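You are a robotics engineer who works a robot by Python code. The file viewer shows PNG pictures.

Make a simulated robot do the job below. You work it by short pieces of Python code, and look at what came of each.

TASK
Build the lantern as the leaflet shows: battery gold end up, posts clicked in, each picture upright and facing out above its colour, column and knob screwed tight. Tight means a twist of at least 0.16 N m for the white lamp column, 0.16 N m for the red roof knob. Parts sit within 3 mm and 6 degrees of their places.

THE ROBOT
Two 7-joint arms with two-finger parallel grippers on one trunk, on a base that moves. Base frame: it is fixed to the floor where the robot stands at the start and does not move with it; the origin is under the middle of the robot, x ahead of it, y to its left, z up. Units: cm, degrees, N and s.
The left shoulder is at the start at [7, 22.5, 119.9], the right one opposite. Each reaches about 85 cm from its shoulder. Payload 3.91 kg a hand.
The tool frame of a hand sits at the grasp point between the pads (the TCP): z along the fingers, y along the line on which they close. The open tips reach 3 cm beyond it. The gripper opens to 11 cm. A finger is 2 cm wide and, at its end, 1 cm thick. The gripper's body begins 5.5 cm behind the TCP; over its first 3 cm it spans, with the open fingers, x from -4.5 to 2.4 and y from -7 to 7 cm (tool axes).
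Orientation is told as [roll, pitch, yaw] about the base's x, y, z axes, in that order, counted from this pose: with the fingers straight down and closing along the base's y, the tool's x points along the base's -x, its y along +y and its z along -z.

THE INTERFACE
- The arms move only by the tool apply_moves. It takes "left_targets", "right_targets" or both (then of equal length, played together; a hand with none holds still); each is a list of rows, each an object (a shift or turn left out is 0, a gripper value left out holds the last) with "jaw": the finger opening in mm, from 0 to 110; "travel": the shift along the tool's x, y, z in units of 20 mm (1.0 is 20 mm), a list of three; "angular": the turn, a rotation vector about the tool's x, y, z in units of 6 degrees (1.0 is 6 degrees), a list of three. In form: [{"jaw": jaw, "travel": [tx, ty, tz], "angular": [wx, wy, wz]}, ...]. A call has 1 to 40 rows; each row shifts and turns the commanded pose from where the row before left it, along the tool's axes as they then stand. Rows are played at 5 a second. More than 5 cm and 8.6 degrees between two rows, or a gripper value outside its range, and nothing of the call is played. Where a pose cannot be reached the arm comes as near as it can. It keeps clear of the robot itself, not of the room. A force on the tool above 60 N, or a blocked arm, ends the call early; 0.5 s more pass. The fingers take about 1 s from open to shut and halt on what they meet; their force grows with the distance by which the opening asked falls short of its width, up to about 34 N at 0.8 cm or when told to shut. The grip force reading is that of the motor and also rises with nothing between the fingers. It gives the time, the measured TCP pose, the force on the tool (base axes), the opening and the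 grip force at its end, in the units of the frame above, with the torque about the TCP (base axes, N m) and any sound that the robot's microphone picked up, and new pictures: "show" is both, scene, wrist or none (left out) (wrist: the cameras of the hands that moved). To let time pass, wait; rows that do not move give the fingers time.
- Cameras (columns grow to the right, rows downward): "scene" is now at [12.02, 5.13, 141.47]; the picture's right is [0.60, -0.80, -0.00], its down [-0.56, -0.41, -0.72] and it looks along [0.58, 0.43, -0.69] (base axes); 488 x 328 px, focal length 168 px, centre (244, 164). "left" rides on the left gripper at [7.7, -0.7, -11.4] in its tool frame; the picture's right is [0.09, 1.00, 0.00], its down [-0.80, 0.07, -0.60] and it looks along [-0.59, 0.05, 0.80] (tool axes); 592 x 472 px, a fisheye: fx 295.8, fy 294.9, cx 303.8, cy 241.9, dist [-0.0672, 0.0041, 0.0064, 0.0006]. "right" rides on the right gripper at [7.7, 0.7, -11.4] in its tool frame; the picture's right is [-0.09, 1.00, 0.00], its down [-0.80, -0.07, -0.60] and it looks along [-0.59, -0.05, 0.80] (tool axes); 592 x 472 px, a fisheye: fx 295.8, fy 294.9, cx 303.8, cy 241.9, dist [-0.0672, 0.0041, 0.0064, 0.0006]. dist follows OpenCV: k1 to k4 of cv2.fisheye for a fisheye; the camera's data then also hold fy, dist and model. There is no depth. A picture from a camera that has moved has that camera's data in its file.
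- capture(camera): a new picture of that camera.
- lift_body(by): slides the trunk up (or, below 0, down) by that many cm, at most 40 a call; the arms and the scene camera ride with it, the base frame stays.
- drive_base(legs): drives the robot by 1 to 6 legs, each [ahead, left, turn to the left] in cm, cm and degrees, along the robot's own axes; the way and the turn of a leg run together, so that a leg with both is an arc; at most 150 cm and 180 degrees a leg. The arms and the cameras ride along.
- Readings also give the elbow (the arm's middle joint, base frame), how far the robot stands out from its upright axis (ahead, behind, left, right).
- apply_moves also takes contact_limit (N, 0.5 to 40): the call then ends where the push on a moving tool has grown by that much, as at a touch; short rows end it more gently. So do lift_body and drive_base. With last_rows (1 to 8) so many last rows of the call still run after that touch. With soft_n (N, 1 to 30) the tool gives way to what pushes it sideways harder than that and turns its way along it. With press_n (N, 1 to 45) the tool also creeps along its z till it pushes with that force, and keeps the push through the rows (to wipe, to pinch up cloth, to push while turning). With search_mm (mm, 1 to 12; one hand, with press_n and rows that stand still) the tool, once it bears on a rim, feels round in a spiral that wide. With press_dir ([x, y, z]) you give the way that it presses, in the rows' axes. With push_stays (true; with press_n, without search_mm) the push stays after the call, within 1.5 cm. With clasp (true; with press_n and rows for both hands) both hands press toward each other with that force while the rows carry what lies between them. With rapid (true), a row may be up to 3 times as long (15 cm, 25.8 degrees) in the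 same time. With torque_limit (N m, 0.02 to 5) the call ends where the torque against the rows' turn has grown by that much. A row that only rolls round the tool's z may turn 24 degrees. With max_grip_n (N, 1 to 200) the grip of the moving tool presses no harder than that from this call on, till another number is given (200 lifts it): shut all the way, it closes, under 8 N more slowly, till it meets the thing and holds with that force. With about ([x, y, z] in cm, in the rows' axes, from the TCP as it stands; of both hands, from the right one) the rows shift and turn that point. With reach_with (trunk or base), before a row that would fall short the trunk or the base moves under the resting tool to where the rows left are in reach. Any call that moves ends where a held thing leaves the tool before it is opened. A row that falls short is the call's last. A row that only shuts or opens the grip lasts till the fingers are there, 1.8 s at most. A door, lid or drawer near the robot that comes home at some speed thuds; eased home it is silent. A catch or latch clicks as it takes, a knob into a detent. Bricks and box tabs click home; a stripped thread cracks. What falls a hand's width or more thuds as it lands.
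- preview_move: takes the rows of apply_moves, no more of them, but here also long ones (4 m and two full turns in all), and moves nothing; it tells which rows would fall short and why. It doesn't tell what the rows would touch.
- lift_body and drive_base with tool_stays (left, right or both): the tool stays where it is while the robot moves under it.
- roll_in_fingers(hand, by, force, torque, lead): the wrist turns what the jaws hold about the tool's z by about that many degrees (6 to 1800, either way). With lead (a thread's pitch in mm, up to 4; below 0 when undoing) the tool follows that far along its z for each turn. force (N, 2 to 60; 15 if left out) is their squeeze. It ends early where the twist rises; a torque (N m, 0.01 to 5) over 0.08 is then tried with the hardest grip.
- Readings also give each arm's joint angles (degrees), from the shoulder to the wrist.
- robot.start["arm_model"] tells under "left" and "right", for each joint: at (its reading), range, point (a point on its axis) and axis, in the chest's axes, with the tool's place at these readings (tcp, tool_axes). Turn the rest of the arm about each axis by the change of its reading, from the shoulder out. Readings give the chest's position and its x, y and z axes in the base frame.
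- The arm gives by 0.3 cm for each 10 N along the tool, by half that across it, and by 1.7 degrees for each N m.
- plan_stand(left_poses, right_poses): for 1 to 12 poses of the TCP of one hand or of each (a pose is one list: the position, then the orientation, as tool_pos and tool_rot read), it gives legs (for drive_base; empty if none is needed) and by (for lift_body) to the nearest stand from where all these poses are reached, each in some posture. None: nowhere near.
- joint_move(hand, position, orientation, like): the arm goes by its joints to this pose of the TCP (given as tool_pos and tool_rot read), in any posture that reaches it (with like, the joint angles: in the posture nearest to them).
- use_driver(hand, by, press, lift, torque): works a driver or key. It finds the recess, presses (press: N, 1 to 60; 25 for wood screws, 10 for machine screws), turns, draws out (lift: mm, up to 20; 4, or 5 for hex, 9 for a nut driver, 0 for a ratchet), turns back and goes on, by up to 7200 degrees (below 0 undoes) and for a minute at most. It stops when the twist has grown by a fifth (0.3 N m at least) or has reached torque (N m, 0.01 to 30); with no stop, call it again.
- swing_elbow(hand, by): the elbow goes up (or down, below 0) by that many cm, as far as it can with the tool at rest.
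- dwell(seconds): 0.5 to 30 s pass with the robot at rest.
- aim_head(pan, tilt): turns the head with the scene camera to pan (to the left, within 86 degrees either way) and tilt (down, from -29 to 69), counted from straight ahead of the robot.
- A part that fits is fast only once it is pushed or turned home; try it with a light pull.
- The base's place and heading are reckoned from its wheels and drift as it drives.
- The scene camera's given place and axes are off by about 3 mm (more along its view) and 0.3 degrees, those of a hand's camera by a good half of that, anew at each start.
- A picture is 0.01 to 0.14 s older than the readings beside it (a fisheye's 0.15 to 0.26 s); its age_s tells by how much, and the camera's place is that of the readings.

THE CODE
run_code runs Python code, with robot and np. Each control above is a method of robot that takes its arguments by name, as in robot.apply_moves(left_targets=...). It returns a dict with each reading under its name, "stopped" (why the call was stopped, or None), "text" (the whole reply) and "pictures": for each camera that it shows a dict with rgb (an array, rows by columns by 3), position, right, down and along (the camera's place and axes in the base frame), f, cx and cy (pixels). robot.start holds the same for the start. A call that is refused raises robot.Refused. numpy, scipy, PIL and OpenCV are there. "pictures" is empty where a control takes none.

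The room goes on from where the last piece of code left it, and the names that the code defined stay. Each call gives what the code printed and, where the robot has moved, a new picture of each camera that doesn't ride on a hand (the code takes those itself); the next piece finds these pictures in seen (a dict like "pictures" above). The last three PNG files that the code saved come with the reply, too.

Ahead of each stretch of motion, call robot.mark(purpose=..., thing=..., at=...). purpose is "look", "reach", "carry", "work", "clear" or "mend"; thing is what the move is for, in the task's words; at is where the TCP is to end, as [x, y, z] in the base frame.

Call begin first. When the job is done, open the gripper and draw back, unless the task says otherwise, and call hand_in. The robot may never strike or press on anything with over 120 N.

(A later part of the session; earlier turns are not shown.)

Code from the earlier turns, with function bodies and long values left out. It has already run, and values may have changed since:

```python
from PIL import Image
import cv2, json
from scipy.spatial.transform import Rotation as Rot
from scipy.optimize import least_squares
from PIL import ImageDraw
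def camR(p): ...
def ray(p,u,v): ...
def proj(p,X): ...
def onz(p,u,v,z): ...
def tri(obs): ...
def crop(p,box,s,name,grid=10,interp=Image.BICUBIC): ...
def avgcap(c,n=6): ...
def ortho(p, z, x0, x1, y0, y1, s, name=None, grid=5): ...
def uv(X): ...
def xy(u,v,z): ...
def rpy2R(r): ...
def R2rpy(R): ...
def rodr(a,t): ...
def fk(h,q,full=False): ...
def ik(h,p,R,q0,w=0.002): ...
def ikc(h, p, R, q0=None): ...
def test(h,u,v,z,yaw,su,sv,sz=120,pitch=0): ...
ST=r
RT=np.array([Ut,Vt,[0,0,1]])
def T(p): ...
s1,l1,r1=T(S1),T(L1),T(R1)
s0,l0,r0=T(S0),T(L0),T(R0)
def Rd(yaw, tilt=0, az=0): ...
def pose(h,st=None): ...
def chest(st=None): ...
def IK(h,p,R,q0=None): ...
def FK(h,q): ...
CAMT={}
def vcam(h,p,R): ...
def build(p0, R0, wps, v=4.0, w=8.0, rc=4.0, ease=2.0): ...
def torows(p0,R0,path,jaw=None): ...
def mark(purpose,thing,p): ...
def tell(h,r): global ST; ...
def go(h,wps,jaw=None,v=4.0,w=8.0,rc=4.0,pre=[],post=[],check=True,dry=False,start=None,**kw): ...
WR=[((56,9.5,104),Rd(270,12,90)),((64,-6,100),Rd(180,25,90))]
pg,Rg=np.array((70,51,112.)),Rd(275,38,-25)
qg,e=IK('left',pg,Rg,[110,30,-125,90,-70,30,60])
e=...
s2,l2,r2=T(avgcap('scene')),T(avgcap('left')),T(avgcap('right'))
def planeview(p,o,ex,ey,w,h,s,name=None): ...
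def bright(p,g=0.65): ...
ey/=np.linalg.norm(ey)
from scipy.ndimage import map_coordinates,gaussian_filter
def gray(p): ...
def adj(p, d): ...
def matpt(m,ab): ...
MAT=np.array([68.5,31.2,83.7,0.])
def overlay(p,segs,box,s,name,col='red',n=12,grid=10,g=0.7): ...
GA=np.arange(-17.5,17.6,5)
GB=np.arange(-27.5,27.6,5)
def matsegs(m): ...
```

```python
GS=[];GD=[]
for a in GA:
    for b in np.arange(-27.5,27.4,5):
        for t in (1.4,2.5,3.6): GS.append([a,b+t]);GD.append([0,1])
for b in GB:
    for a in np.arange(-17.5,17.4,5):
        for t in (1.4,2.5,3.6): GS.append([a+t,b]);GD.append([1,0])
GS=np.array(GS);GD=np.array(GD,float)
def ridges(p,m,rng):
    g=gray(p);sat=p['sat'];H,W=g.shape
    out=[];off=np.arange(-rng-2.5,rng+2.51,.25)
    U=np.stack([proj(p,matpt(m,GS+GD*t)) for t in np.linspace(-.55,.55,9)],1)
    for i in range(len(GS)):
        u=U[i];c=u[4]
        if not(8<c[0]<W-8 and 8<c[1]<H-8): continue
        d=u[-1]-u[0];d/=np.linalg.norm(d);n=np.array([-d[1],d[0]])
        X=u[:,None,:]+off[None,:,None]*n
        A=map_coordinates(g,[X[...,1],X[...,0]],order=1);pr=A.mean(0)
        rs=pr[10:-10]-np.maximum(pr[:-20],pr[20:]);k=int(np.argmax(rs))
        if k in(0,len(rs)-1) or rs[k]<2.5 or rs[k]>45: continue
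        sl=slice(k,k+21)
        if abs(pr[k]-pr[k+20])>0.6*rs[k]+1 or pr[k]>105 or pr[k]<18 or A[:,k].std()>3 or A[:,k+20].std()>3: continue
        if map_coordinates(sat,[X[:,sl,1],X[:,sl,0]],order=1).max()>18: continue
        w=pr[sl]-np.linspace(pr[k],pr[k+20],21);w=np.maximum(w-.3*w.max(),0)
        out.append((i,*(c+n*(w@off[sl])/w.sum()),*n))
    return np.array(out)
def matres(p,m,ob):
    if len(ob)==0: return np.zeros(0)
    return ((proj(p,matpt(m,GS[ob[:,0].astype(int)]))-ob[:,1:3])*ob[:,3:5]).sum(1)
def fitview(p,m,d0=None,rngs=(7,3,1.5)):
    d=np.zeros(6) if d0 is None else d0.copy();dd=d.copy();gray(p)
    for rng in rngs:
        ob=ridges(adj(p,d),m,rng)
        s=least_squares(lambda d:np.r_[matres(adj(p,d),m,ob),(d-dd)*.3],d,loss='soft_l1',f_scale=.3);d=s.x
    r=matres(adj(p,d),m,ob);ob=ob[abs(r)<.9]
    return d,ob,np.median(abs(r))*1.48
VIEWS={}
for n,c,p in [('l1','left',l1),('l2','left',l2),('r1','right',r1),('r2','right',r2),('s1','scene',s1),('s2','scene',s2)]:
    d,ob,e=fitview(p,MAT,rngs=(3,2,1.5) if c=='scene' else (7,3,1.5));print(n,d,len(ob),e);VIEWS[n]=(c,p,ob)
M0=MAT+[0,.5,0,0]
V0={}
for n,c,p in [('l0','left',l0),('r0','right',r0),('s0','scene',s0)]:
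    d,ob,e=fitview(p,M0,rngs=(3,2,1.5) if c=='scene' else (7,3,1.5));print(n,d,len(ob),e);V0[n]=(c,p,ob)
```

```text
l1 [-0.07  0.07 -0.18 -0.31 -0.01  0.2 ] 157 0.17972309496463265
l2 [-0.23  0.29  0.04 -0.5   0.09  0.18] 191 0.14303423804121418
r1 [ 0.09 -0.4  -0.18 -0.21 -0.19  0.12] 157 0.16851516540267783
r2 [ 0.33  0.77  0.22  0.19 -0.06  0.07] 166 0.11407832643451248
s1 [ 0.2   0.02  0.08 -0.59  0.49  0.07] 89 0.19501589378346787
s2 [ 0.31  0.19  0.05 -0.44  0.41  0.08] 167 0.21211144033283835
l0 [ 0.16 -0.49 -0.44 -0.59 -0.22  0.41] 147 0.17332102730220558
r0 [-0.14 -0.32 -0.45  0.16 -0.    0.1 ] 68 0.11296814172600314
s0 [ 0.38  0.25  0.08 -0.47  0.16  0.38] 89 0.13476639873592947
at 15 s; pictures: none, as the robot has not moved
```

```python
CI={'left':0,'right':1,'scene':2}
def calib(views,views0={},sp=0.04,sr=0.05,verbose=True):
    allv=list(views.items())+list(views0.items());nv=len(allv)
    def f(x):
        m=x[:4];m0=m+np.array([x[4],x[5],0,x[6]]);D=x[7:25].reshape(3,6);E=x[25:].reshape(nv,6)
        res=[(D[:2]/([.18]*3+[.25]*3)).ravel(),D[2]/[.3,.3,.5,.35,.35,.35],(E/([sp]*3+[sr]*3)).ravel(),x[4:7]/1.]
        for i,(n,(c,p,ob)) in enumerate(allv):
            res.append(matres(adj(p,D[CI[c]]+E[i]),m if i<len(views) else m0,ob)/.35)
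        return np.concatenate(res)
    x=np.r_[MAT,np.zeros(3+18+6*nv)];s=least_squares(f,x);x=s.x
    sd=np.sqrt(np.diag(np.linalg.inv(s.jac.T@s.jac)))
    D=x[7:25].reshape(3,6);E=x[25:].reshape(nv,6)
    print('mat',x[:4],sd[:4],'drift',x[4:7],'cost',s.cost)
    for c,i in CI.items(): print(c,D[i],sd[7+6*i:13+6*i])
    if verbose:
        for (n,_),e in zip(allv,E): print(' ',n,e)
    return x[:4],{c:D[i] for c,i in CI.items()},{n:adj(p,D[CI[c]]+e) for (n,(c,p,ob)),e in zip(allv,E)}
MATc,DM,CV=calib(VIEWS,V0)
MATc,DM,CV=calib(VIEWS)
```

```text
mat [68.86 31.44 83.61  0.38] [0.03 0.03 0.07 0.07] drift [0.13 0.44 0.19] cost 180.00125247370175
left [-0.03  0.05 -0.01 -0.37  0.27 -0.06] [0.05 0.06 0.06 0.05 0.06 0.07]
right [ 0.14  0.06  0.08 -0.02  0.08 -0.2 ] [0.04 0.06 0.06 0.06 0.06 0.06]
scene [ 0.39  0.01  0.36 -0.38  0.16 -0.18] [0.13 0.13 0.08 0.11 0.11 0.07]
  l1 [-0.01  0.04 -0.02 -0.03 -0.02 -0.04]
  l2 [-0.01 -0.02  0.02  0.03  0.06  0.03]
  r1 [ 0.01 -0.06  0.05  0.02 -0.02  0.  ]
  r2 [-0.01  0.05 -0.03  0.01 -0.01 -0.01]
  s1 [-0.01 -0.    0.   -0.01 -0.   -0.  ]
  s2 [-0.    0.    0.   -0.   -0.01 -0.01]
  l0 [ 0.01 -0.01 -0.01 -0.02 -0.02  0.  ]
  r0 [ 0.    0.01 -0.01 -0.02  0.04  0.  ]
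  s0 [ 0.01 -0.   -0.    0.01  0.02  0.01]
mat [68.85 31.45 83.6   0.41] [0.03 0.03 0.08 0.08] drift [-0.  0.  0.] cost 138.85156474351152
left [-0.06  0.06 -0.02 -0.33  0.31 -0.07] [0.05 0.07 0.07 0.06 0.07 0.07]
right [ 0.14  0.04  0.1  -0.01  0.06 -0.23] [0.05 0.06 0.07 0.06 0.06 0.07]
scene [ 0.3  -0.03  0.36 -0.41  0.2  -0.23] [0.14 0.15 0.09 0.14 0.12 0.08]
  l1 [ 0.    0.03 -0.02 -0.04 -0.03 -0.04]
  l2 [-0.   -0.03  0.02  0.02  0.05  0.04]
  r1 [ 0.02 -0.04  0.04  0.01 -0.    0.  ]
  r2 [-0.01  0.05 -0.03 -0.01  0.   -0.01]
  s1 [-0.   -0.    0.   -0.01  0.    0.  ]
  s2 [ 0.01  0.   -0.   -0.    0.   -0.01]
at 15 s; pictures: none, as the robot has not moved
```

```python
MAT=MATc.copy()
l1c,l2c,r1c,r2c,s2c=[CV[k] for k in ['l1','l2','r1','r2','s2']]
pts={'battop':[(l2c,274.5,33),(r2c,65,84),(s2c,187.3,147.8)],
'knob':[(l2c,273.6,110.6),(r2c,88,49),(s2c,218,147.8)],
'grL':[(l2c,260.3,84.3),(s2c,190.3,144.6)],'grR':[(l2c,247.8,148.5),(s2c,210.7,145.6)],
'orL':[(l2c,350,12),(s2c,173.7,130.3)],'orR':[(l2c,328.7,73.7),(s2c,192.5,131.5)],
'blR':[(l2c,202,77),(s2c,182.3,155)],'blL':[(r1c,531.7,291.2),(s2c,161,154.)],
'yeR':[(l1c,141.8,224.8),(l2c,143,171.5),(s2c,204,170)],'yeL':[(r1c,502.8,270.5),(l2c,137,101),(s2c,180.3,169.)],
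'coltop':[(l1c,113.3,210.8),(l2c,107.2,220.5),(r2c,62.3,199.5)],'colsh':[(l1c,128.3,194),(l2c,104.4,189.5),(r2c,81.8,185.5)],
'socket':[(l1c,49.7,175.2),(r1c,231.8,224.6),(r2c,199.6,170)],
'hGB':[(l1c,71.3,193.3),(r1c,273,246.6),(r2c,173.7,136.4)],'hBO':[(l1c,46,194.3),(r1c,210.4,250.8),(r2c,224.8,132.8)],'hYG':[(l1c,61.2,150),(r1c,262,185.6),(r2c,189.6,196),(l2c,107.8,255.7)],
'roofhole':[(l1c,98,257.5),(l2c,230.4,211.3),(r2c,135.2,45)],
'rFL':[(l1c,109.8,231),(l2c,205,225.5)],'rFR':[(l1c,82.3,233.7),(s2c,269.5,168.5)],'rBL':[(l2c,248,175.3),(r2c,128.7,30.3)],'rBR':[(l1c,98.5,266.3),(l2c,248.5,209)],
'post1':[(l1c,18.5,244),(r2c,163.5,109.5)],'post2':[(l1c,27.3,262),(r2c,153.7,51.3)],
}
for k,o in pts.items(): print(k,*tri(o))
crop(bright(r2c),(35,30,135,210),7,'a.png')
crop(bright(l2c),(55,55,165,235),7,'b.png')
```

```text
battop [80.59 54.21 86.87] [0.27, 0.13, 0.35]
knob [84.09 41.39 85.24] [0.07, 0.17, 0.13]
grL [76.36 49.93 93.75] [0.03, 0.03]
grR [76.32 41.74 93.94] [0.07, 0.07]
orL [84.37 59.6  93.64] [0.01, 0.01]
orR [84.47 51.4  93.62] [0.05, 0.05]
blR [70.31 51.22 93.95] [0.19, 0.19]
blL [69.61 58.86 94.51] [0.16, 0.16]
yeR [64.37 41.66 93.82] [0.2, 0.24, 0.18]
yeL [64.14 49.95 93.95] [0.15, 0.05, 0.17]
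coltop [59.48 40.86 98.34] [0.01, 0.02, 0.02]
colsh [59.56 40.63 93.67] [0.13, 0.13, 0.06]
socket [59.41 14.78 86.43] [0.1, 0.01, 0.1]
hGB [63.97 19.44 85.56] [0.04, 0.04, 0.02]
hBO [64.04 10.23 85.54] [0.0, 0.01, 0.01]
hYG [54.78 19.36 85.55] [0.01, 0.01, 0.03, 0.02]
roofhole [78.58 22.73 86.8 ] [0.06, 0.06, 0.04]
rFL [70.64 29.82 91.01] [2.43, 2.43]
rFR [74.59 17.68 84.42] [0.08, 0.08]
rBL [82.51 28.   84.18] [0.04, 0.04]
rBR [83.81 18.84 84.18] [0.02, 0.02]
post1 [69.56  6.7  95.99] [0.02, 0.02]
post2 [74.46  6.72 95.95] [0.04, 0.04]
at 15 s; pictures: a.png, b.png
```

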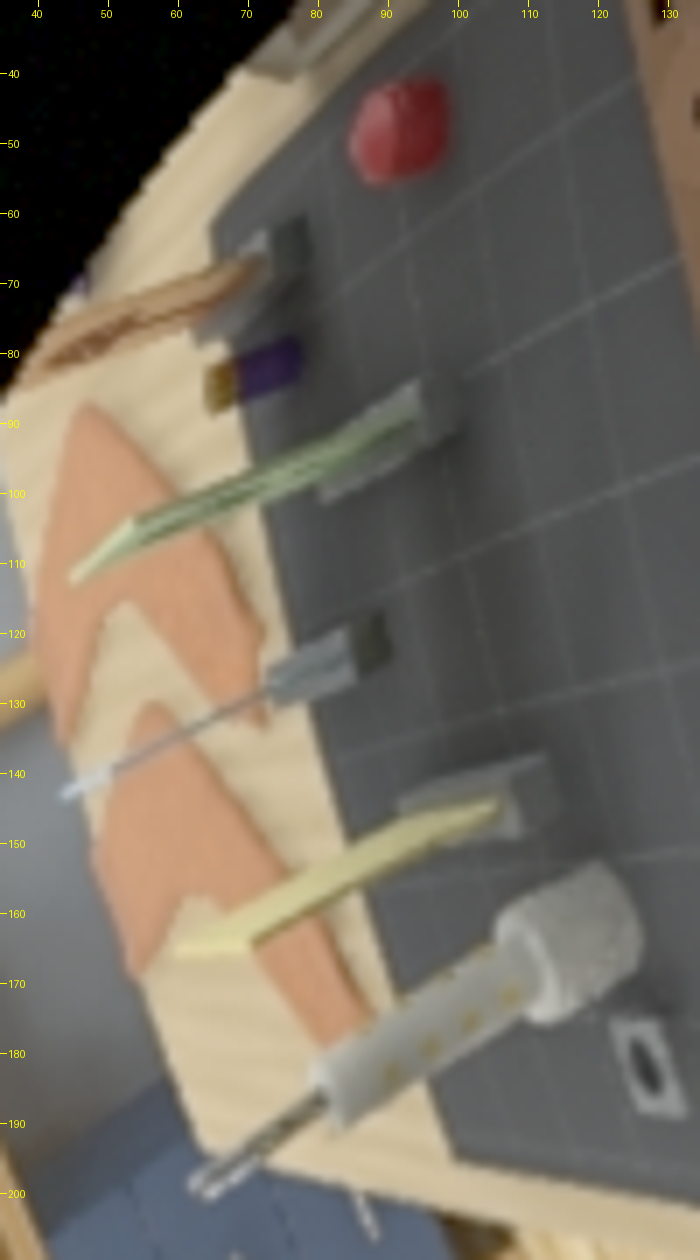

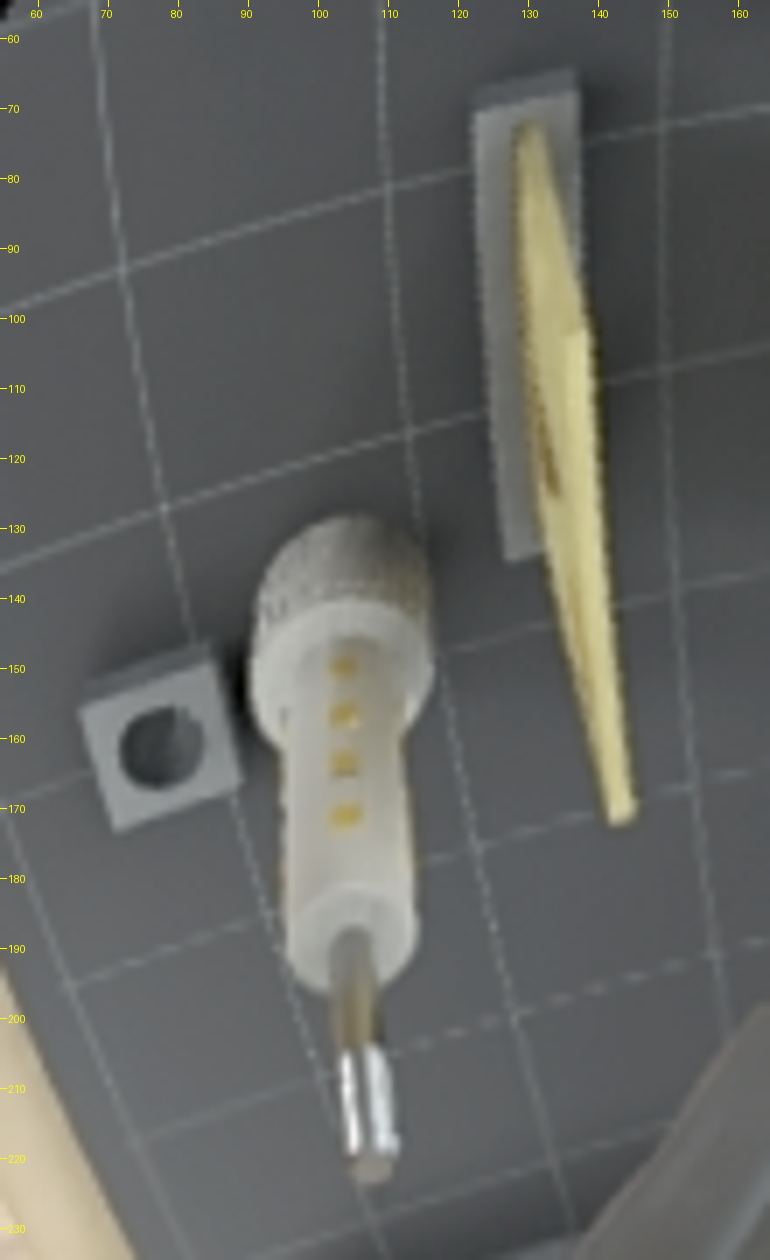

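```python
EZ=np.array([0,0,1.])
def seg(a,b,n=8,t0=.12,t1=.88):
    a=np.asarray(a,float);b=np.asarray(b,float);return a+np.linspace(t0,t1,n)[:,None]*(b-a)
def cylbasis(c,cam,ax=EZ):
    d=cam['position']-c;d=d-(d@ax)*ax;L=np.linalg.norm(d);d/=L;return d,np.cross(ax,d),L
def arc(c,r,cam,a0,a1,n=12,ax=EZ):
    c=np.asarray(c,float);d,e,L=cylbasis(c,cam,ax);a=np.radians(np.linspace(a0,a1,n))[:,None];return c+r*(np.cos(a)*d+np.sin(a)*e)
def sides(c0,c1,r,cam,n=8,t0=.1,t1=.9):
    c0=np.asarray(c0,float);c1=np.asarray(c1,float);ax=(c1-c0)/np.linalg.norm(c1-c0);d,e,L=cylbasis(c0,cam,ax);ca=r/L;sa=np.sqrt(1-ca*ca)
    return [seg(c0+r*(ca*d+s*sa*e),c1+r*(ca*d+s*sa*e),n,t0,t1) for s in(1,-1)]
def edges(p,lines,rng,thr=3):
    if 'lin' not in p: p['lin']=255*(p['rgb']/255.)**1.0
    U=[];N=[]
    for X in lines:
        u=proj(p,X);d=np.gradient(u,axis=0);d/=np.linalg.norm(d,axis=1)[:,None]+1e-9;U.append(u);N.append(np.c_[-d[:,1],d[:,0]])
    U=np.concatenate(U);N=np.concatenate(N);Tn=np.c_[N[:,1],-N[:,0]]
    off=np.arange(-rng-1.5,rng+1.51,.25);pr=0
    for t in(-.8,0,.8):
        X=(U+t*Tn)[:,None,:]+off[None,:,None]*N[:,None,:]
        pr=pr+np.stack([map_coordinates(p['lin'][...,c],[X[...,1],X[...,0]],order=1) for c in range(3)],-1)/3
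    gm=np.linalg.norm(gaussian_filter(pr,(0,2,0),order=(0,1,0),mode='nearest'),axis=-1)*4
    k=np.argmax(gm[:,6:-6],1)+6;i=np.arange(len(U));a,b,c=gm[i,k-1],gm[i,k],gm[i,k+1]
    H,W=p['rgb'].shape[:2]
    ok=(b>=a)&(b>=c)&(b>thr)&(U[:,0]>3)&(U[:,1]>3)&(U[:,0]<W-4)&(U[:,1]<H-4)
    o=off[k]+.25*np.clip(.5*(a-c)/(a-2*b+c-1e-9),-1,1)
    return U+o[:,None]*N,N,ok
def fit(model,x0,sig,views,rngs=(3,2,1.2),thr=3,quiet=False):
    x0=np.array(x0,float);x=x0.copy();sig=np.array(sig,float)
    for rng in rngs:
        E=[edges(p,model(x,p,i),rng,thr) for i,p in enumerate(views)]
        def f(x,split=False):
            r=[(((proj(p,np.concatenate(model(x,p,i)))-U)*N).sum(1))[ok]/.4 for i,(p,(U,N,ok)) in enumerate(zip(views,E))]
            if split: return r
            r=np.concatenate(r);r=np.sign(r)*np.sqrt(np.log1p(r*r/1.5)*1.5)
            return np.r_[r,(x-x0)/sig]
        s=least_squares(f,x,x_scale=sig,diff_step=None);x=s.x
    sd=np.sqrt(np.diag(np.linalg.inv(s.jac.T@s.jac)))
    if not quiet: print('fit',x,'\n  sd',sd,[(len(r),round(float(np.median(abs(r))*.6),2)) for r in f(x,True) if len(r)])
    return x
def show(model,x,views,name,size=600,pad=10,g=.7,cols=3):
    ims=[]
    for i,p in enumerate(views):
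        L=model(x,p,i);u=proj(p,np.concatenate(L));lo=u.min(0)-pad;hi=u.max(0)+pad;c=(lo+hi)/2;h=max(hi-lo)/2
        box=(int(c[0]-h),int(c[1]-h),int(c[0]-h)+int(2*h),int(c[1]-h)+int(2*h));s=max(1,int(size/(2*h)+.5))
        im=crop(bright(p,g),box,s,name,10 if s>3 else 20);d=ImageDraw.Draw(im)
        for a in (u-box[:2]+.5)*s: d.rectangle([a[0]-1,a[1]-1,a[0],a[1]],fill=(255,0,255))
        ims.append(im)
    W=max(i.width for i in ims);nc=min(cols,len(ims));nr=(len(ims)+nc-1)//nc
    o=Image.new('RGB',(W*nc,W*nr))
    for k,i in enumerate(ims): o.paste(i,((k%nc)*W,(k//nc)*W))
    o.save(name)
ZM=MAT[2]
def m_cyl(x,p,i,z0=None):
    c0=np.array([x[0],x[1],ZM if z0 is None else z0]);c1=c0+EZ*x[3]
    return sides(c0,c1,x[2],p)+[arc(c0,x[2],p,-75,75),arc(c1,x[2],p,105,255)]
BAT=fit(m_cyl,[80.4,54.1,.85,3.4],[1,1,.2,.5],[l2c,r2c]);show(m_cyl,BAT,[l2c,r2c],'a.png')
def sq(c,h,yaw):
    B=rodr(EZ,np.radians(yaw));return [np.asarray(c)+B@[a*h,b*h,0] for a,b in[(1,1),(1,-1),(-1,-1),(-1,1)]]
def sqs(c,h,yaw,n=4,t0=.25,t1=.75):
    C=sq(c,h,yaw);return [seg(C[k],C[(k+1)%4],n,t0,t1) for k in range(4)]
def m_base(x,p,i):
    L=[]
    for c in sq(x[:3],x[4],x[3]): L+=sqs(c,x[5],x[3])
    L+=[arc(x[:3]+EZ*x[7],x[6],p,100,260),arc(x[:3],x[6],p,-70,70)]
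    return L
BASE=fit(m_base,[59.41,14.79,85.55,.45,4.6,.87,1.15,.9],[.5,.5,.5,2,.1,.2,.2,.3],[l1c,r1c,r2c]);show(m_base,BASE,[l1c,r1c,r2c],'b.png')
def m_col(x,p,i):
    c=lambda z:np.array([x[0]+x[8]*z,x[1]+x[9]*z,ZM+z])
    return sides(c(0),c(x[3]),x[2],p)+[arc(c(0),x[2],p,-75,75),arc(c(x[3]),x[2],p,-120,120,16)]+sides(c(x[3]+2),c(x[5]),x[4],p)+[arc(c(x[5]),x[4],p,-140,140,16)]+sides(c(x[5]+1.5),c(x[7]),x[6],p)+[arc(c(x[7]),x[6],p,120,240,6)]
COL=fit(m_col,[59.55,40.75,1.65,2.7,1.0,10.1,.33,14.75,0,0],[.5,.5,.3,.5,.3,.5,.1,.5,.002,.002],[l1c,l2c,r2c]);show(m_col,COL,[l1c,l2c,r2c],'c.png')
```

```text
fit [80.33 54.21  0.89  3.26] 
  sd [0.02 0.01 0.01 0.03] [(37, 0.23), (40, 0.3)]
fit [59.4  14.8  85.6   0.35  4.6   0.9   1.26  0.83] 
  sd [0.01 0.01 0.01 0.07 0.01 0.01 0.01 0.03] [(88, 0.11), (80, 0.22), (85, 0.14)]
fit [59.5  40.77  1.78  2.98  1.12 10.04  0.4  14.7   0.    0.  ] 
  sd [0.01 0.01 0.01 0.02 0.01 0.02 0.01 0.02 0.   0.  ] [(92, 0.19), (90, 0.28), (91, 0.33)]
at 15 s; pictures: a.png, b.png, c.png
```

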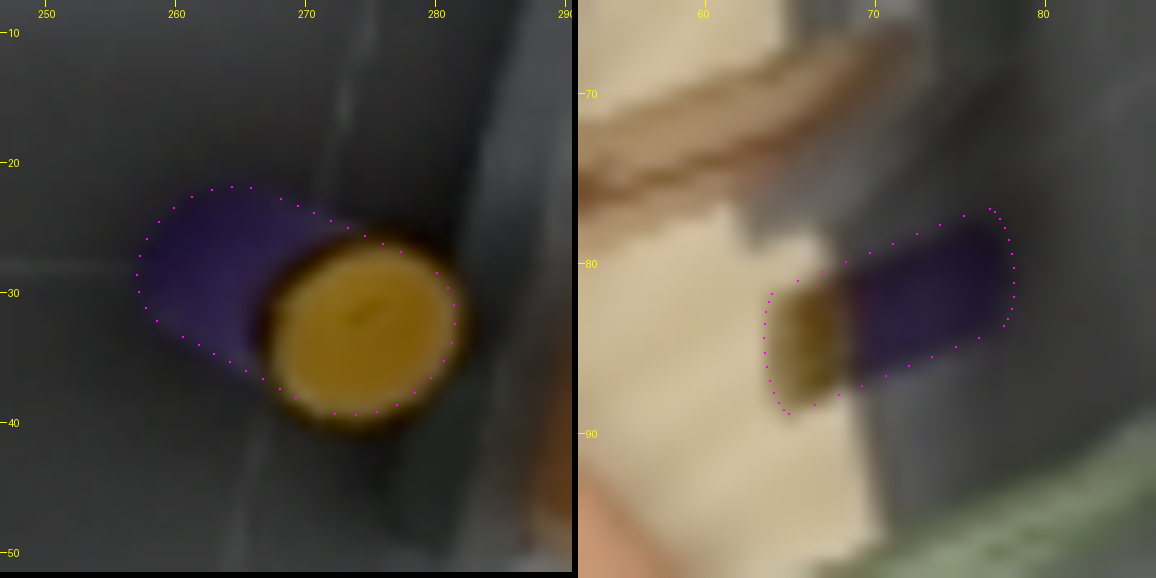

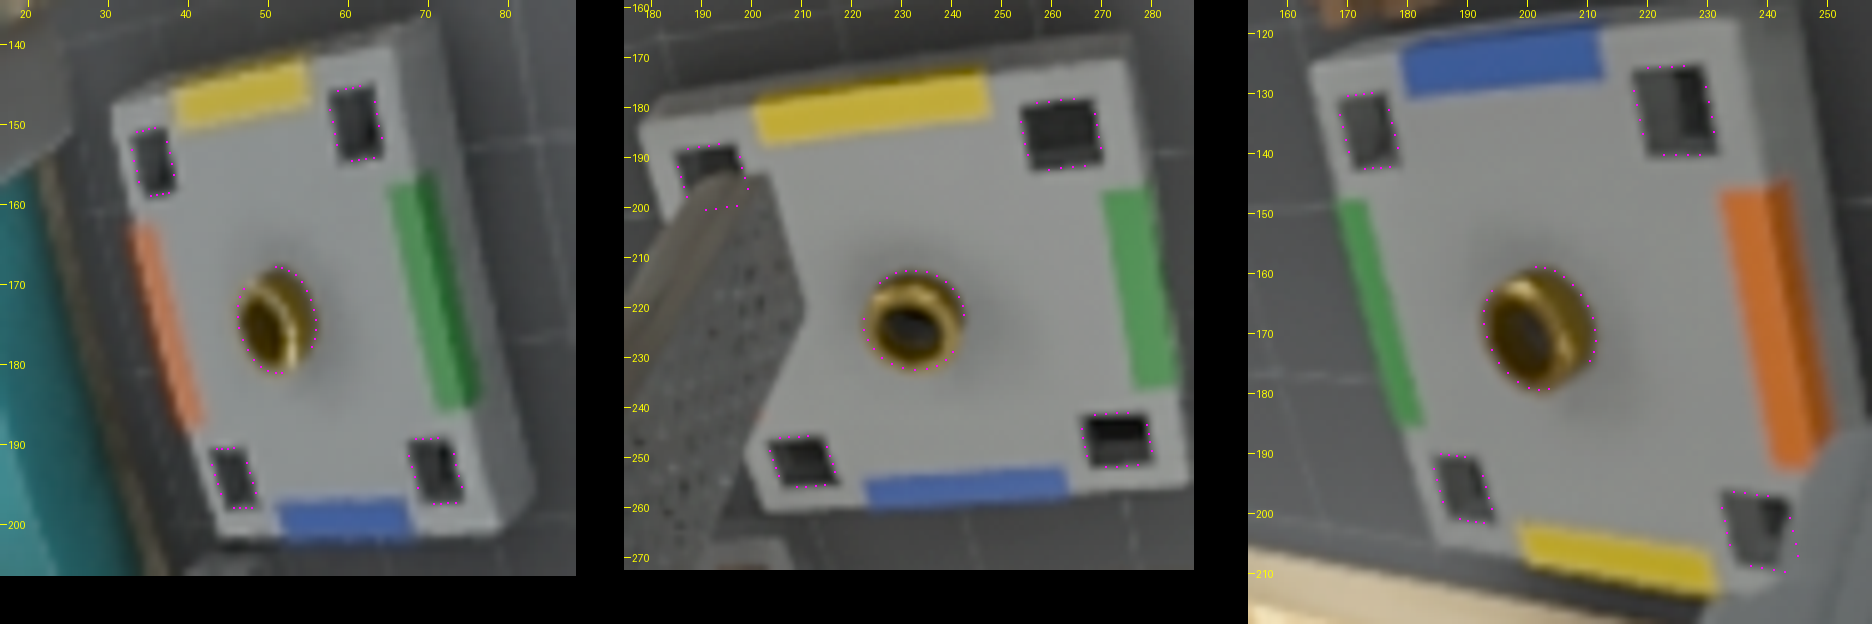

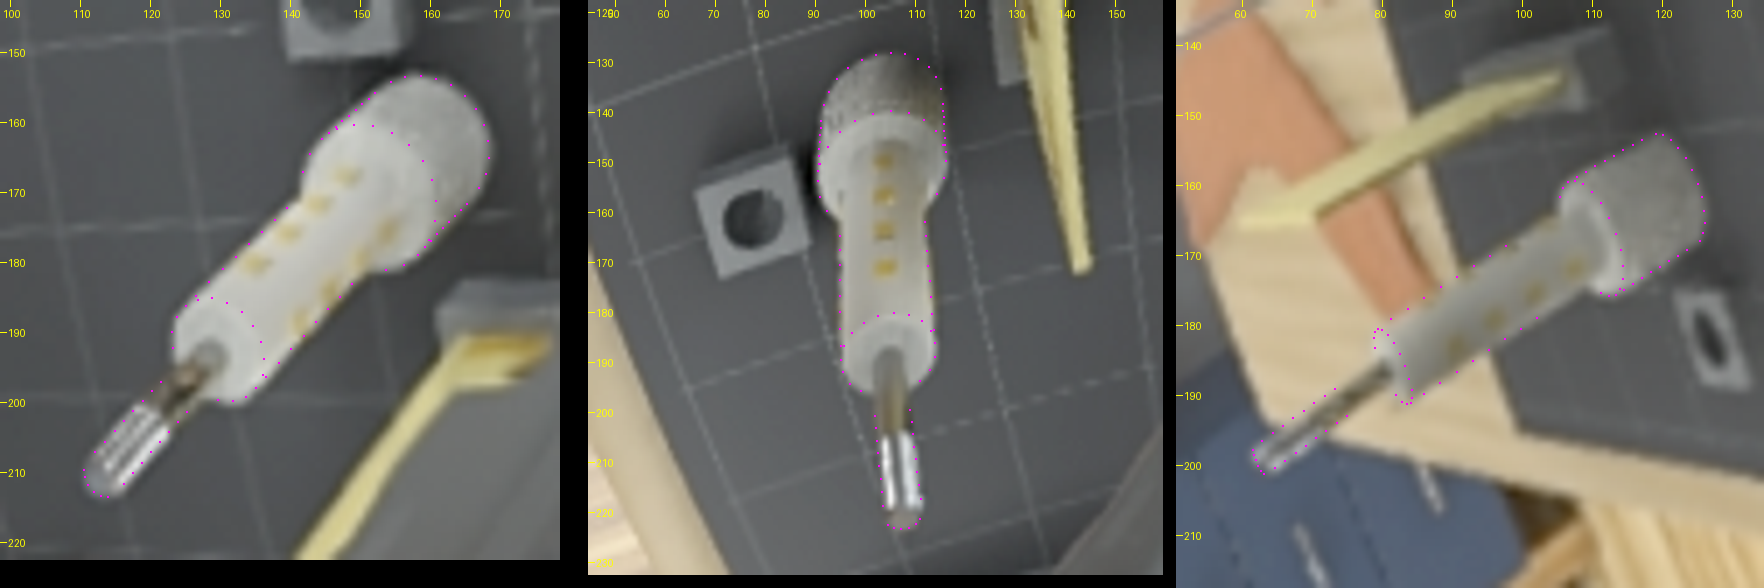

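```python
MS={'left':[],'right':[]}
def addms(h,p,st):
    a,B=pose(h,st);MS[h].append((B.T@(p['position']-a),B.T@camR(p)))
for h,p,st in [('left',l2,ST),('right',r2,ST),('left',l0,robot.start),('right',r0,robot.start)]: addms(h,p,st)
for h in MS: MS[h].append(CAMT[h])
FY=np.diag([1,-1,1.]);FX=np.diag([-1,1,1.])
def mount(h):
    A=MS['left']+[(FY@t,FY@C@FX) for t,C in MS['right']]
    t=np.mean([a[0] for a in A],0);t=np.clip(t,[7.65,-.75,-11.45],[7.75,-.65,-11.35]);C=Rot.from_matrix([a[1] for a in A]).mean().as_matrix()
    return (t,C) if h=='left' else (FY@t,FY@C@FX)
LAST={};NV=[10]
def view(h,n=4,usemat=True):
    p=T(avgcap(h,n));gray(p)
    new=h not in LAST or np.abs(LAST[h]['position']-p['position']).max()>1e-6
    if new and h!='scene': addms(h,p,ST)
    moved=h not in LAST or np.abs(LAST[h]['position']-p['position']).max()>1
    LAST[h]=p;e=np.zeros(6);ob=[]
    if usemat:
        for rng in(3,1.5):
            ob=ridges(adj(p,DM[h]+e),MAT,rng)
            def f(e):
                r=matres(adj(p,DM[h]+e),MAT,ob)/.4;return np.r_[np.sign(r)*np.sqrt(np.log1p(r*r)),e/([.05]*3+[.07]*3)]
            e=least_squares(f,e).x
        if len(ob)>25 and moved:
            ob=ob[abs(matres(adj(p,DM[h]+e),MAT,ob))<.9];NV[0]+=1;VIEWS[h[0]+str(NV[0])]=(h,p,ob)
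    q=adj(p,DM[h]+e)
    if h!='scene':
        t,C=mount(h);pn=adj(p,e);R=camR(pn)@C.T;q['R']=R;q['tcp']=pn['position']-R@t
        print('view',h,len(ob),'e',e,'tcp',q['tcp'],'rpy',R2rpy(R))
    return q
def st(v): return (v['tcp'],v['R'])
vl=view('left')
mark('reach','battery',(BAT[0],BAT[1],99))
r=go('left',[((BAT[0],BAT[1],104),Rd(197),4),((BAT[0],BAT[1],99),Rd(197))],jaw=40,start=st(vl))
vl=view('left');vr=view('right')
crop(bright(vl),(0,0,592,330),2,'a.png',grid=20)
crop(bright(vr),(0,0,160,220),5,'b.png',grid=20)
show(m_cyl,BAT,[vl,vr],'c.png',pad=25)
```

```text
view left 191 e [-0.01 -0.03  0.02  0.03  0.06  0.03] tcp [ 70.01  51.1  111.98] rpy [ 34.09 -17.82 -90.38]
14 rows; preview: every row is in reach
t 18.6 left pos [80.31 54.03 99.03] rpy [   0.1    0.2 -163.1] F [-0.58  0.15  1.1 ] M [0.02, 0.036, -0.01] gap 3.97 grip 0.0 
  q [112.3, 24.1, -132.0, 54.3, -74.8, 35.0, -45.6] stopped None {"left joints allow a turn about the tool's z of": [130.0, -220.0]}
view left 98 e [ 0.15  0.06  0.04 -0.05  0.05  0.09] tcp [80.31 53.94 99.03] rpy [   0.23    0.14 -163.13]
view right 162 e [ 0.04  0.   -0.08  0.1  -0.02  0.05] tcp [ 63.92  -6.17 100.  ] rpy [ -25.24   -0.19 -179.74]
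at 19 s; pictures: scene, a.png, b.png, c.png
```

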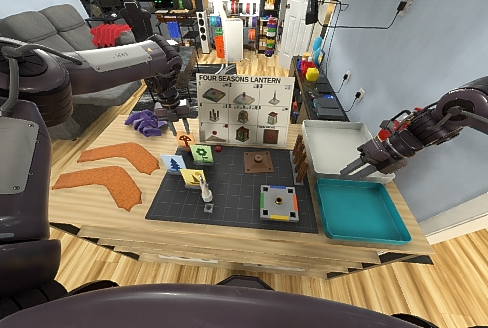

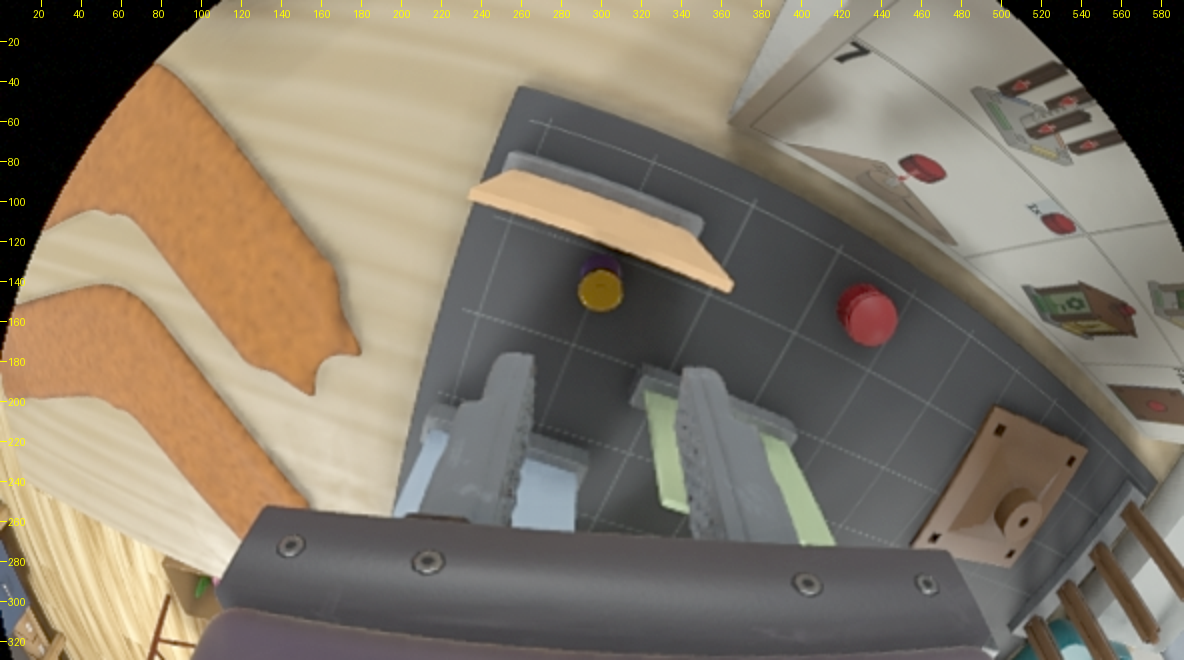

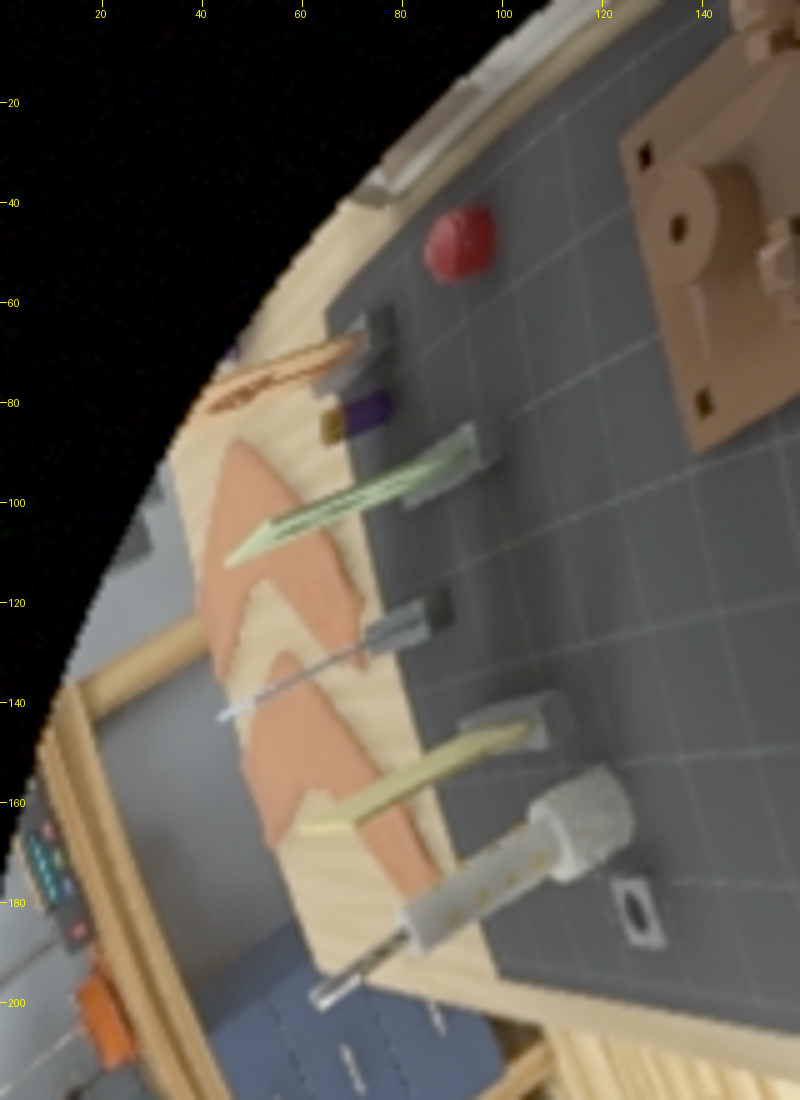

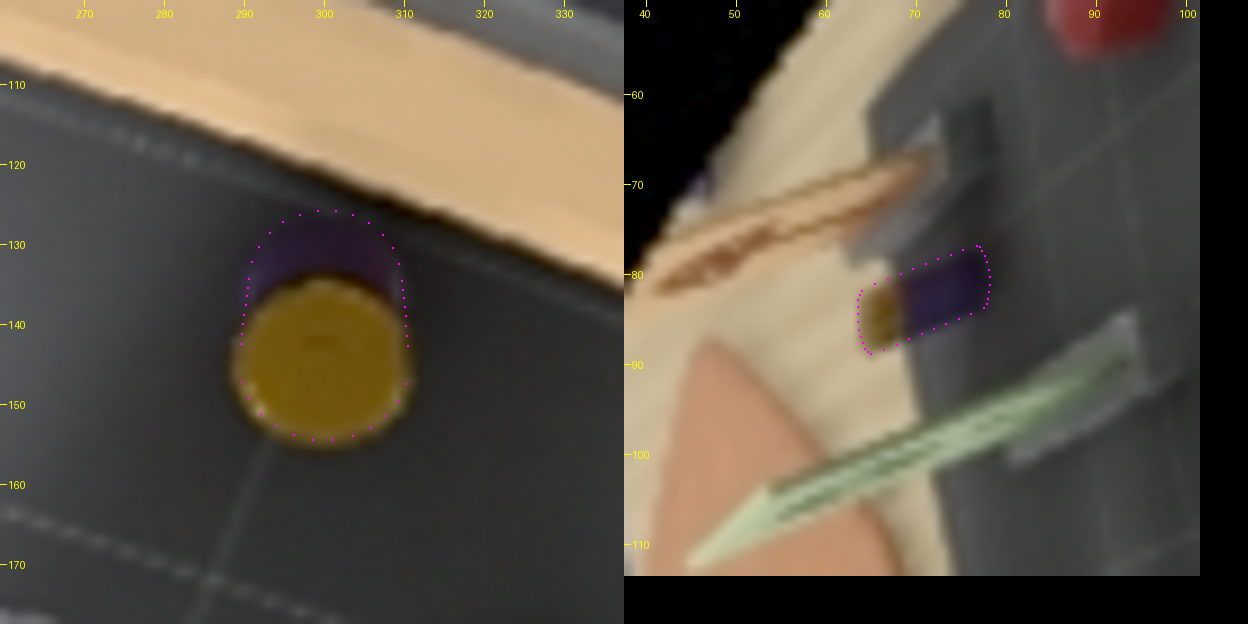

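```python
MAT,DM,CV=calib(VIEWS,V0,sp=.05,sr=.07);ZM=MAT[2]
l1c,l2c,r1c,r2c,s2c=[CV[k] for k in ['l1','l2','r1','r2','s2']]
vl=view('left');l3c=vl
BAT=fit(m_cyl,BAT,[1,1,.2,.5],[vl,l2c,r2c])
BASE=fit(m_base,BASE,[.5,.5,.5,2,.1,.2,.2,.3],[l1c,r1c,r2c])
def fingersegs(v,gap):
    S=[]
    for s in(1,-1):
        y=s*gap/2
        for a,b in [((1,y,3),(-1,y,3)),((1,y,3),(1,y,-3)),((-1,y,3),(-1,y,-3)),((1,y,3),(1,y+s,3))]:
            S.append([v['tcp']+v['R']@a,v['tcp']+v['R']@b])
    return S
overlay(vl,fingersegs(vl,3.97),(190,160,410,285),6,'a.png')
overlay(vr,fingersegs(vr,3.61),(190,160,410,285),6,'b.png')
```

```text
mat [68.86 31.49 83.69  0.39] [0.03 0.03 0.07 0.05] drift [0.14 0.44 0.15] cost 226.22699082417512
left [ 0.04  0.1  -0.07 -0.35  0.28 -0.03] [0.04 0.06 0.05 0.05 0.05 0.05]
right [ 0.11  0.11  0.    0.03  0.1  -0.18] [0.04 0.06 0.06 0.05 0.05 0.05]
scene [ 0.36 -0.05  0.3  -0.37  0.15 -0.17] [0.13 0.14 0.08 0.12 0.11 0.07]
  l1 [-0.02  0.04 -0.02 -0.04 -0.04 -0.07]
  l2 [-0.03 -0.03  0.01  0.04  0.06  0.02]
  r1 [ 0.07 -0.06  0.07 -0.02 -0.01 -0.02]
  r2 [-0.06  0.04 -0.01 -0.03 -0.01 -0.03]
  s1 [-0.01 -0.    0.   -0.02 -0.01 -0.01]
  s2 [-0.    0.   -0.   -0.01 -0.01 -0.02]
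  l11 [-0.03 -0.03  0.01  0.03  0.07  0.01]
  l12 [ 0.08  0.05  0.   -0.03 -0.01  0.04]
  r13 [-0.01  0.   -0.05  0.08 -0.03  0.03]
  l0 [ 0.01 -0.02 -0.01 -0.04 -0.06 -0.  ]
  r0 [ 0.01  0.02 -0.01 -0.04  0.06 -0.  ]
  s0 [ 0.02 -0.    0.    0.01  0.02  0.02]
view left 99 e [ 0.07  0.04 -0.   -0.03  0.01  0.05] tcp [80.31 54.03 99.05] rpy [   0.16    0.17 -163.12]
fit [80.32 54.25  0.89  3.3 ] 
  sd [0.01 0.01 0.01 0.03] [(29, 0.3), (37, 0.21), (40, 0.33)]
fit [59.39 14.85 85.68  0.33  4.6   0.9   1.26  0.83] 
  sd [0.01 0.01 0.01 0.07 0.01 0.01 0.01 0.03] [(88, 0.11), (79, 0.21), (85, 0.15)]
at 19 s; pictures: a.png, b.png
```

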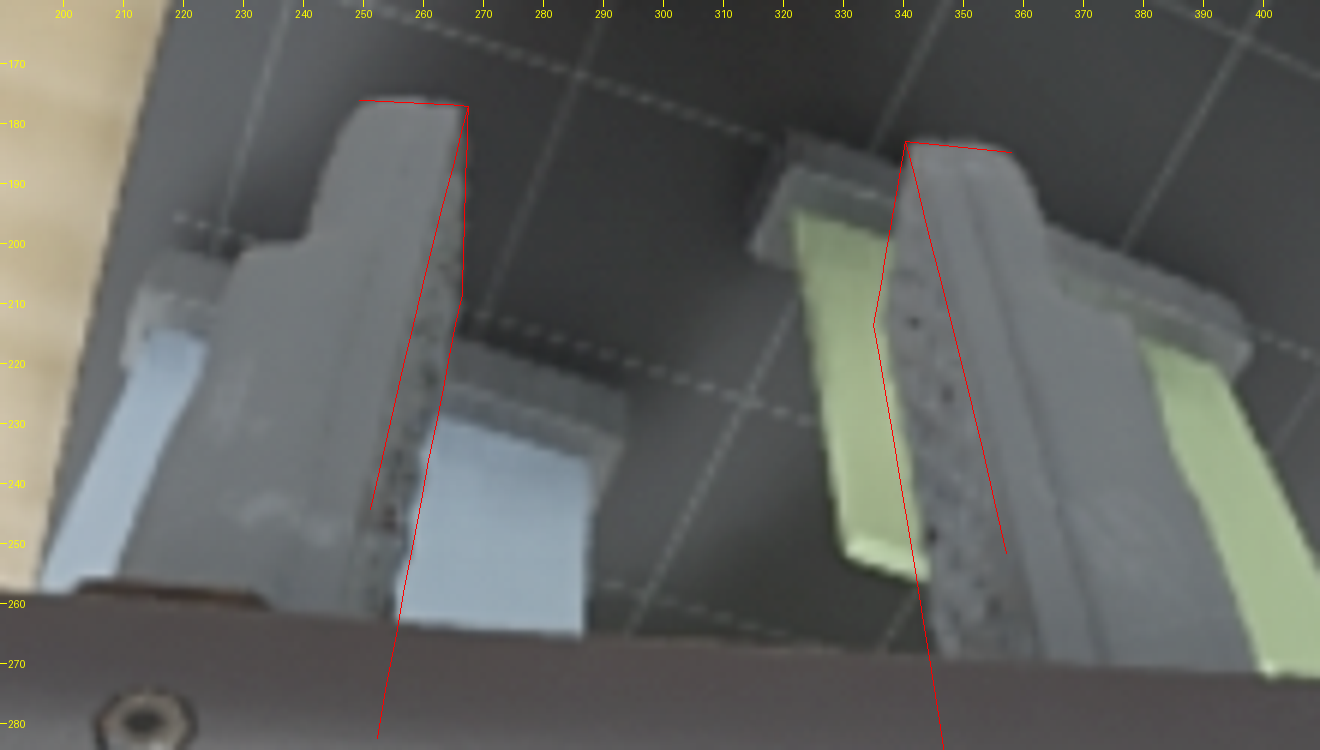

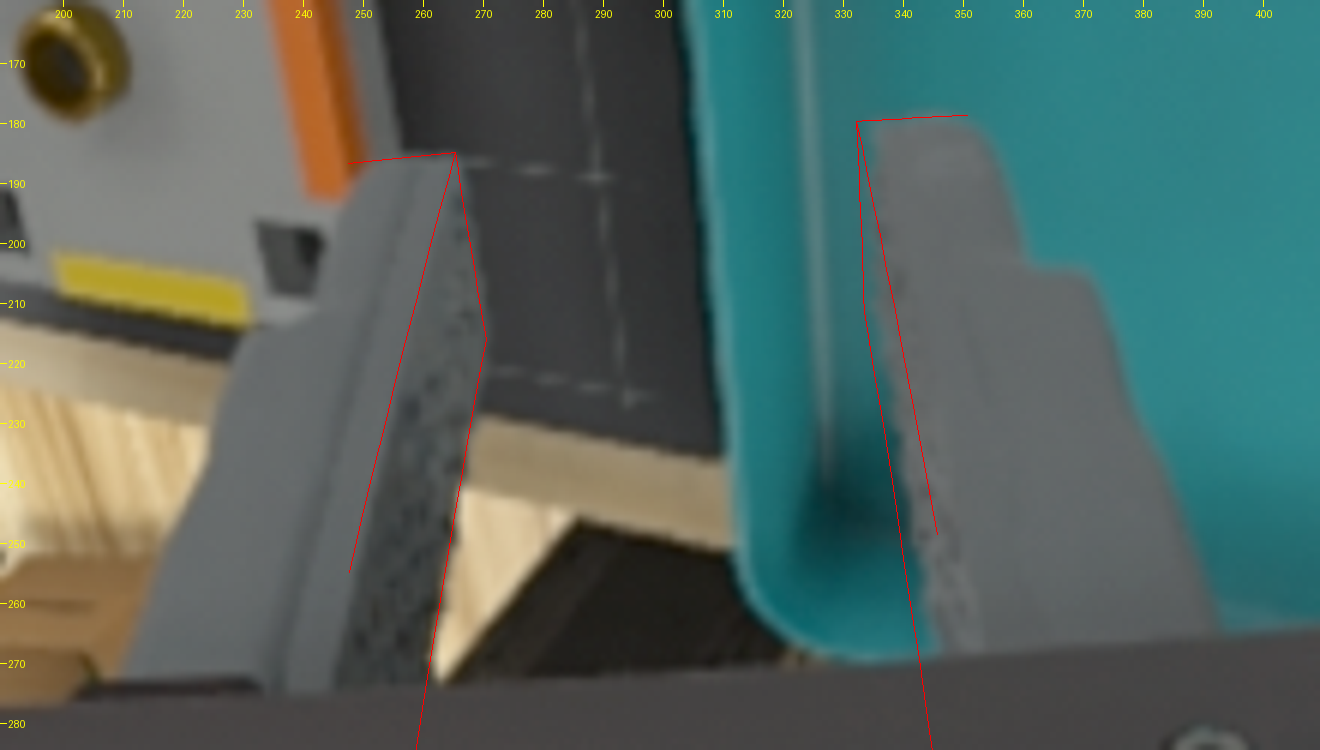

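```python
pg=(BAT[0],BAT[1],88.85)
mark('reach','battery',pg)
r=go('left',[(pg,Rd(197))],v=2.2,jaw=34,start=st(vl),post=[{},{'jaw':0}],max_grip_n=18)
vl=view('left')
crop(bright(vl),(100,100,500,300),3,'a.png',grid=20)
```

```text
9 rows; preview: every row is in reach
t 21.8 left pos [80.31 54.25 88.95] rpy [  -0.3   -0.2 -163.1] F [0.22 0.46 0.1 ] M [-0.003, -0.01, 0.01] gap 1.72 grip 16.0 
  q [100.7, 24.3, -130.7, 52.2, -66.1, 29.3, -42.6] stopped None {'left_mean force': [0.06, -0.04, 0.09], 'right_mean force': [-0.04, 0.12, 0.17], "left joints allow a turn about the tool's z of": [140.0, -230.0]}
view left 54 e [-0.18  0.01 -0.02 -0.03 -0.11  0.08] tcp [80.24 54.32 88.84] rpy [  -0.39   -0.31 -163.21]
at 22 s; pictures: scene, a.png
```

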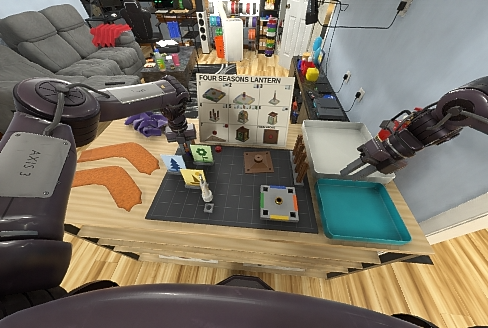

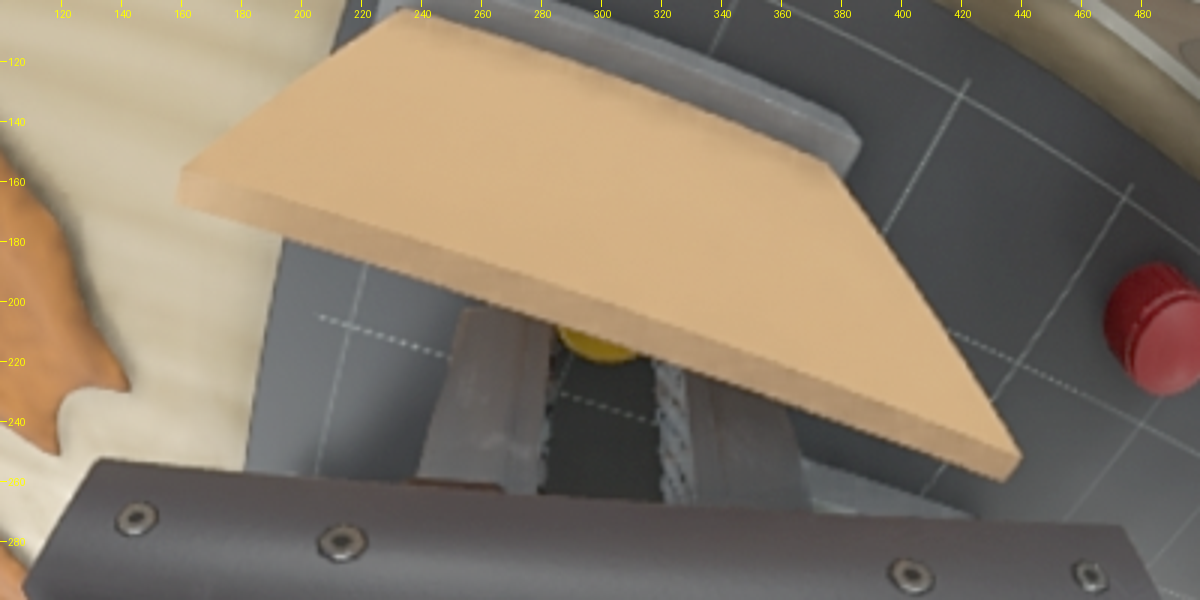

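```python
l4c=vl
pg=(BASE[0],BASE[1],92.6)
mark('carry','battery',pg)
r=go('left',[((BAT[0],BAT[1],103),Rd(197),3),((BASE[0],BASE[1],100),Rd(180),5),(pg,Rd(180))],v=[3.5,4.5,2.5],start=st(vl))
vl=view('left');vr=view('right')
def m_held(x,p,i):
    ax=np.array([x[3],x[4],1.]);ax/=np.linalg.norm(ax);c0=x[:3];c1=c0+ax*x[6]
    if i==0: return sides(c0,c1,x[5],p,6,.05,.35)+[arc(c0,x[5],p,-80,80,ax=ax),arc(c1,x[5],p,125,235,ax=ax)]
    return sides(c0,c1,x[5],p,8,.05,.55)+[arc(c0,x[5],p,-80,80,ax=ax)]
H=fit(m_held,[*(vl['tcp']+vl['R']@[0,0,5.16]),0,0,.87,3.3],[.5,.5,.3,.02,.02,.1,.1],[vl,vr],rngs=(4,2,1.2));show(m_held,H,[vl,vr],'a.png',pad=25)
def m_holes(x,p,i):
    L=[]
    for c in sq(x[:3],4.6,x[3]): L+=sqs(c,.9,x[3])
    return L
for v in(vl,vr): fit(m_holes,BASE[:4],[.5,.5,.02,2],[v])
crop(bright(vl),(100,40,500,300),3,'b.png',grid=20)
```

```text
19 rows; preview: every row is in reach
t 26.6 left pos [59.54 14.7  92.67] rpy [   0.1    0.1 -179.7] F [-0.02  0.32  0.7 ] M [-0.024, -0.014, -0.01] gap 1.72 grip 16.1 
  q [109.5, -6.7, -112.7, 86.7, -65.8, 20.4, 4.2] stopped None {"left joints allow a turn about the tool's z of": [130.0, -170.0]}
view left 135 e [ 0.05  0.    0.04 -0.03 -0.01 -0.02] tcp [59.57 14.74 92.73] rpy [   0.13    0.14 -179.75]
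view right 149 e [ 0.   -0.   -0.06  0.06 -0.04  0.03] tcp [63.9  -6.16 99.99] rpy [ -25.29   -0.22 -179.73]
fit [59.62 14.68 87.59 -0.02  0.02  0.87  3.27] 
  sd [0.01 0.01 0.02 0.01 0.01 0.01 0.05] [(36, 0.16), (24, 0.22)]
fit [59.4  14.85 85.69  0.45] 
  sd [0.01 0.01 0.01 0.07] [(55, 0.59)]
fit [59.39 14.85 85.68  0.4 ] 
  sd [0.01 0.02 0.02 0.12] [(55, 0.15)]
at 27 s; pictures: scene, a.png, b.png
```

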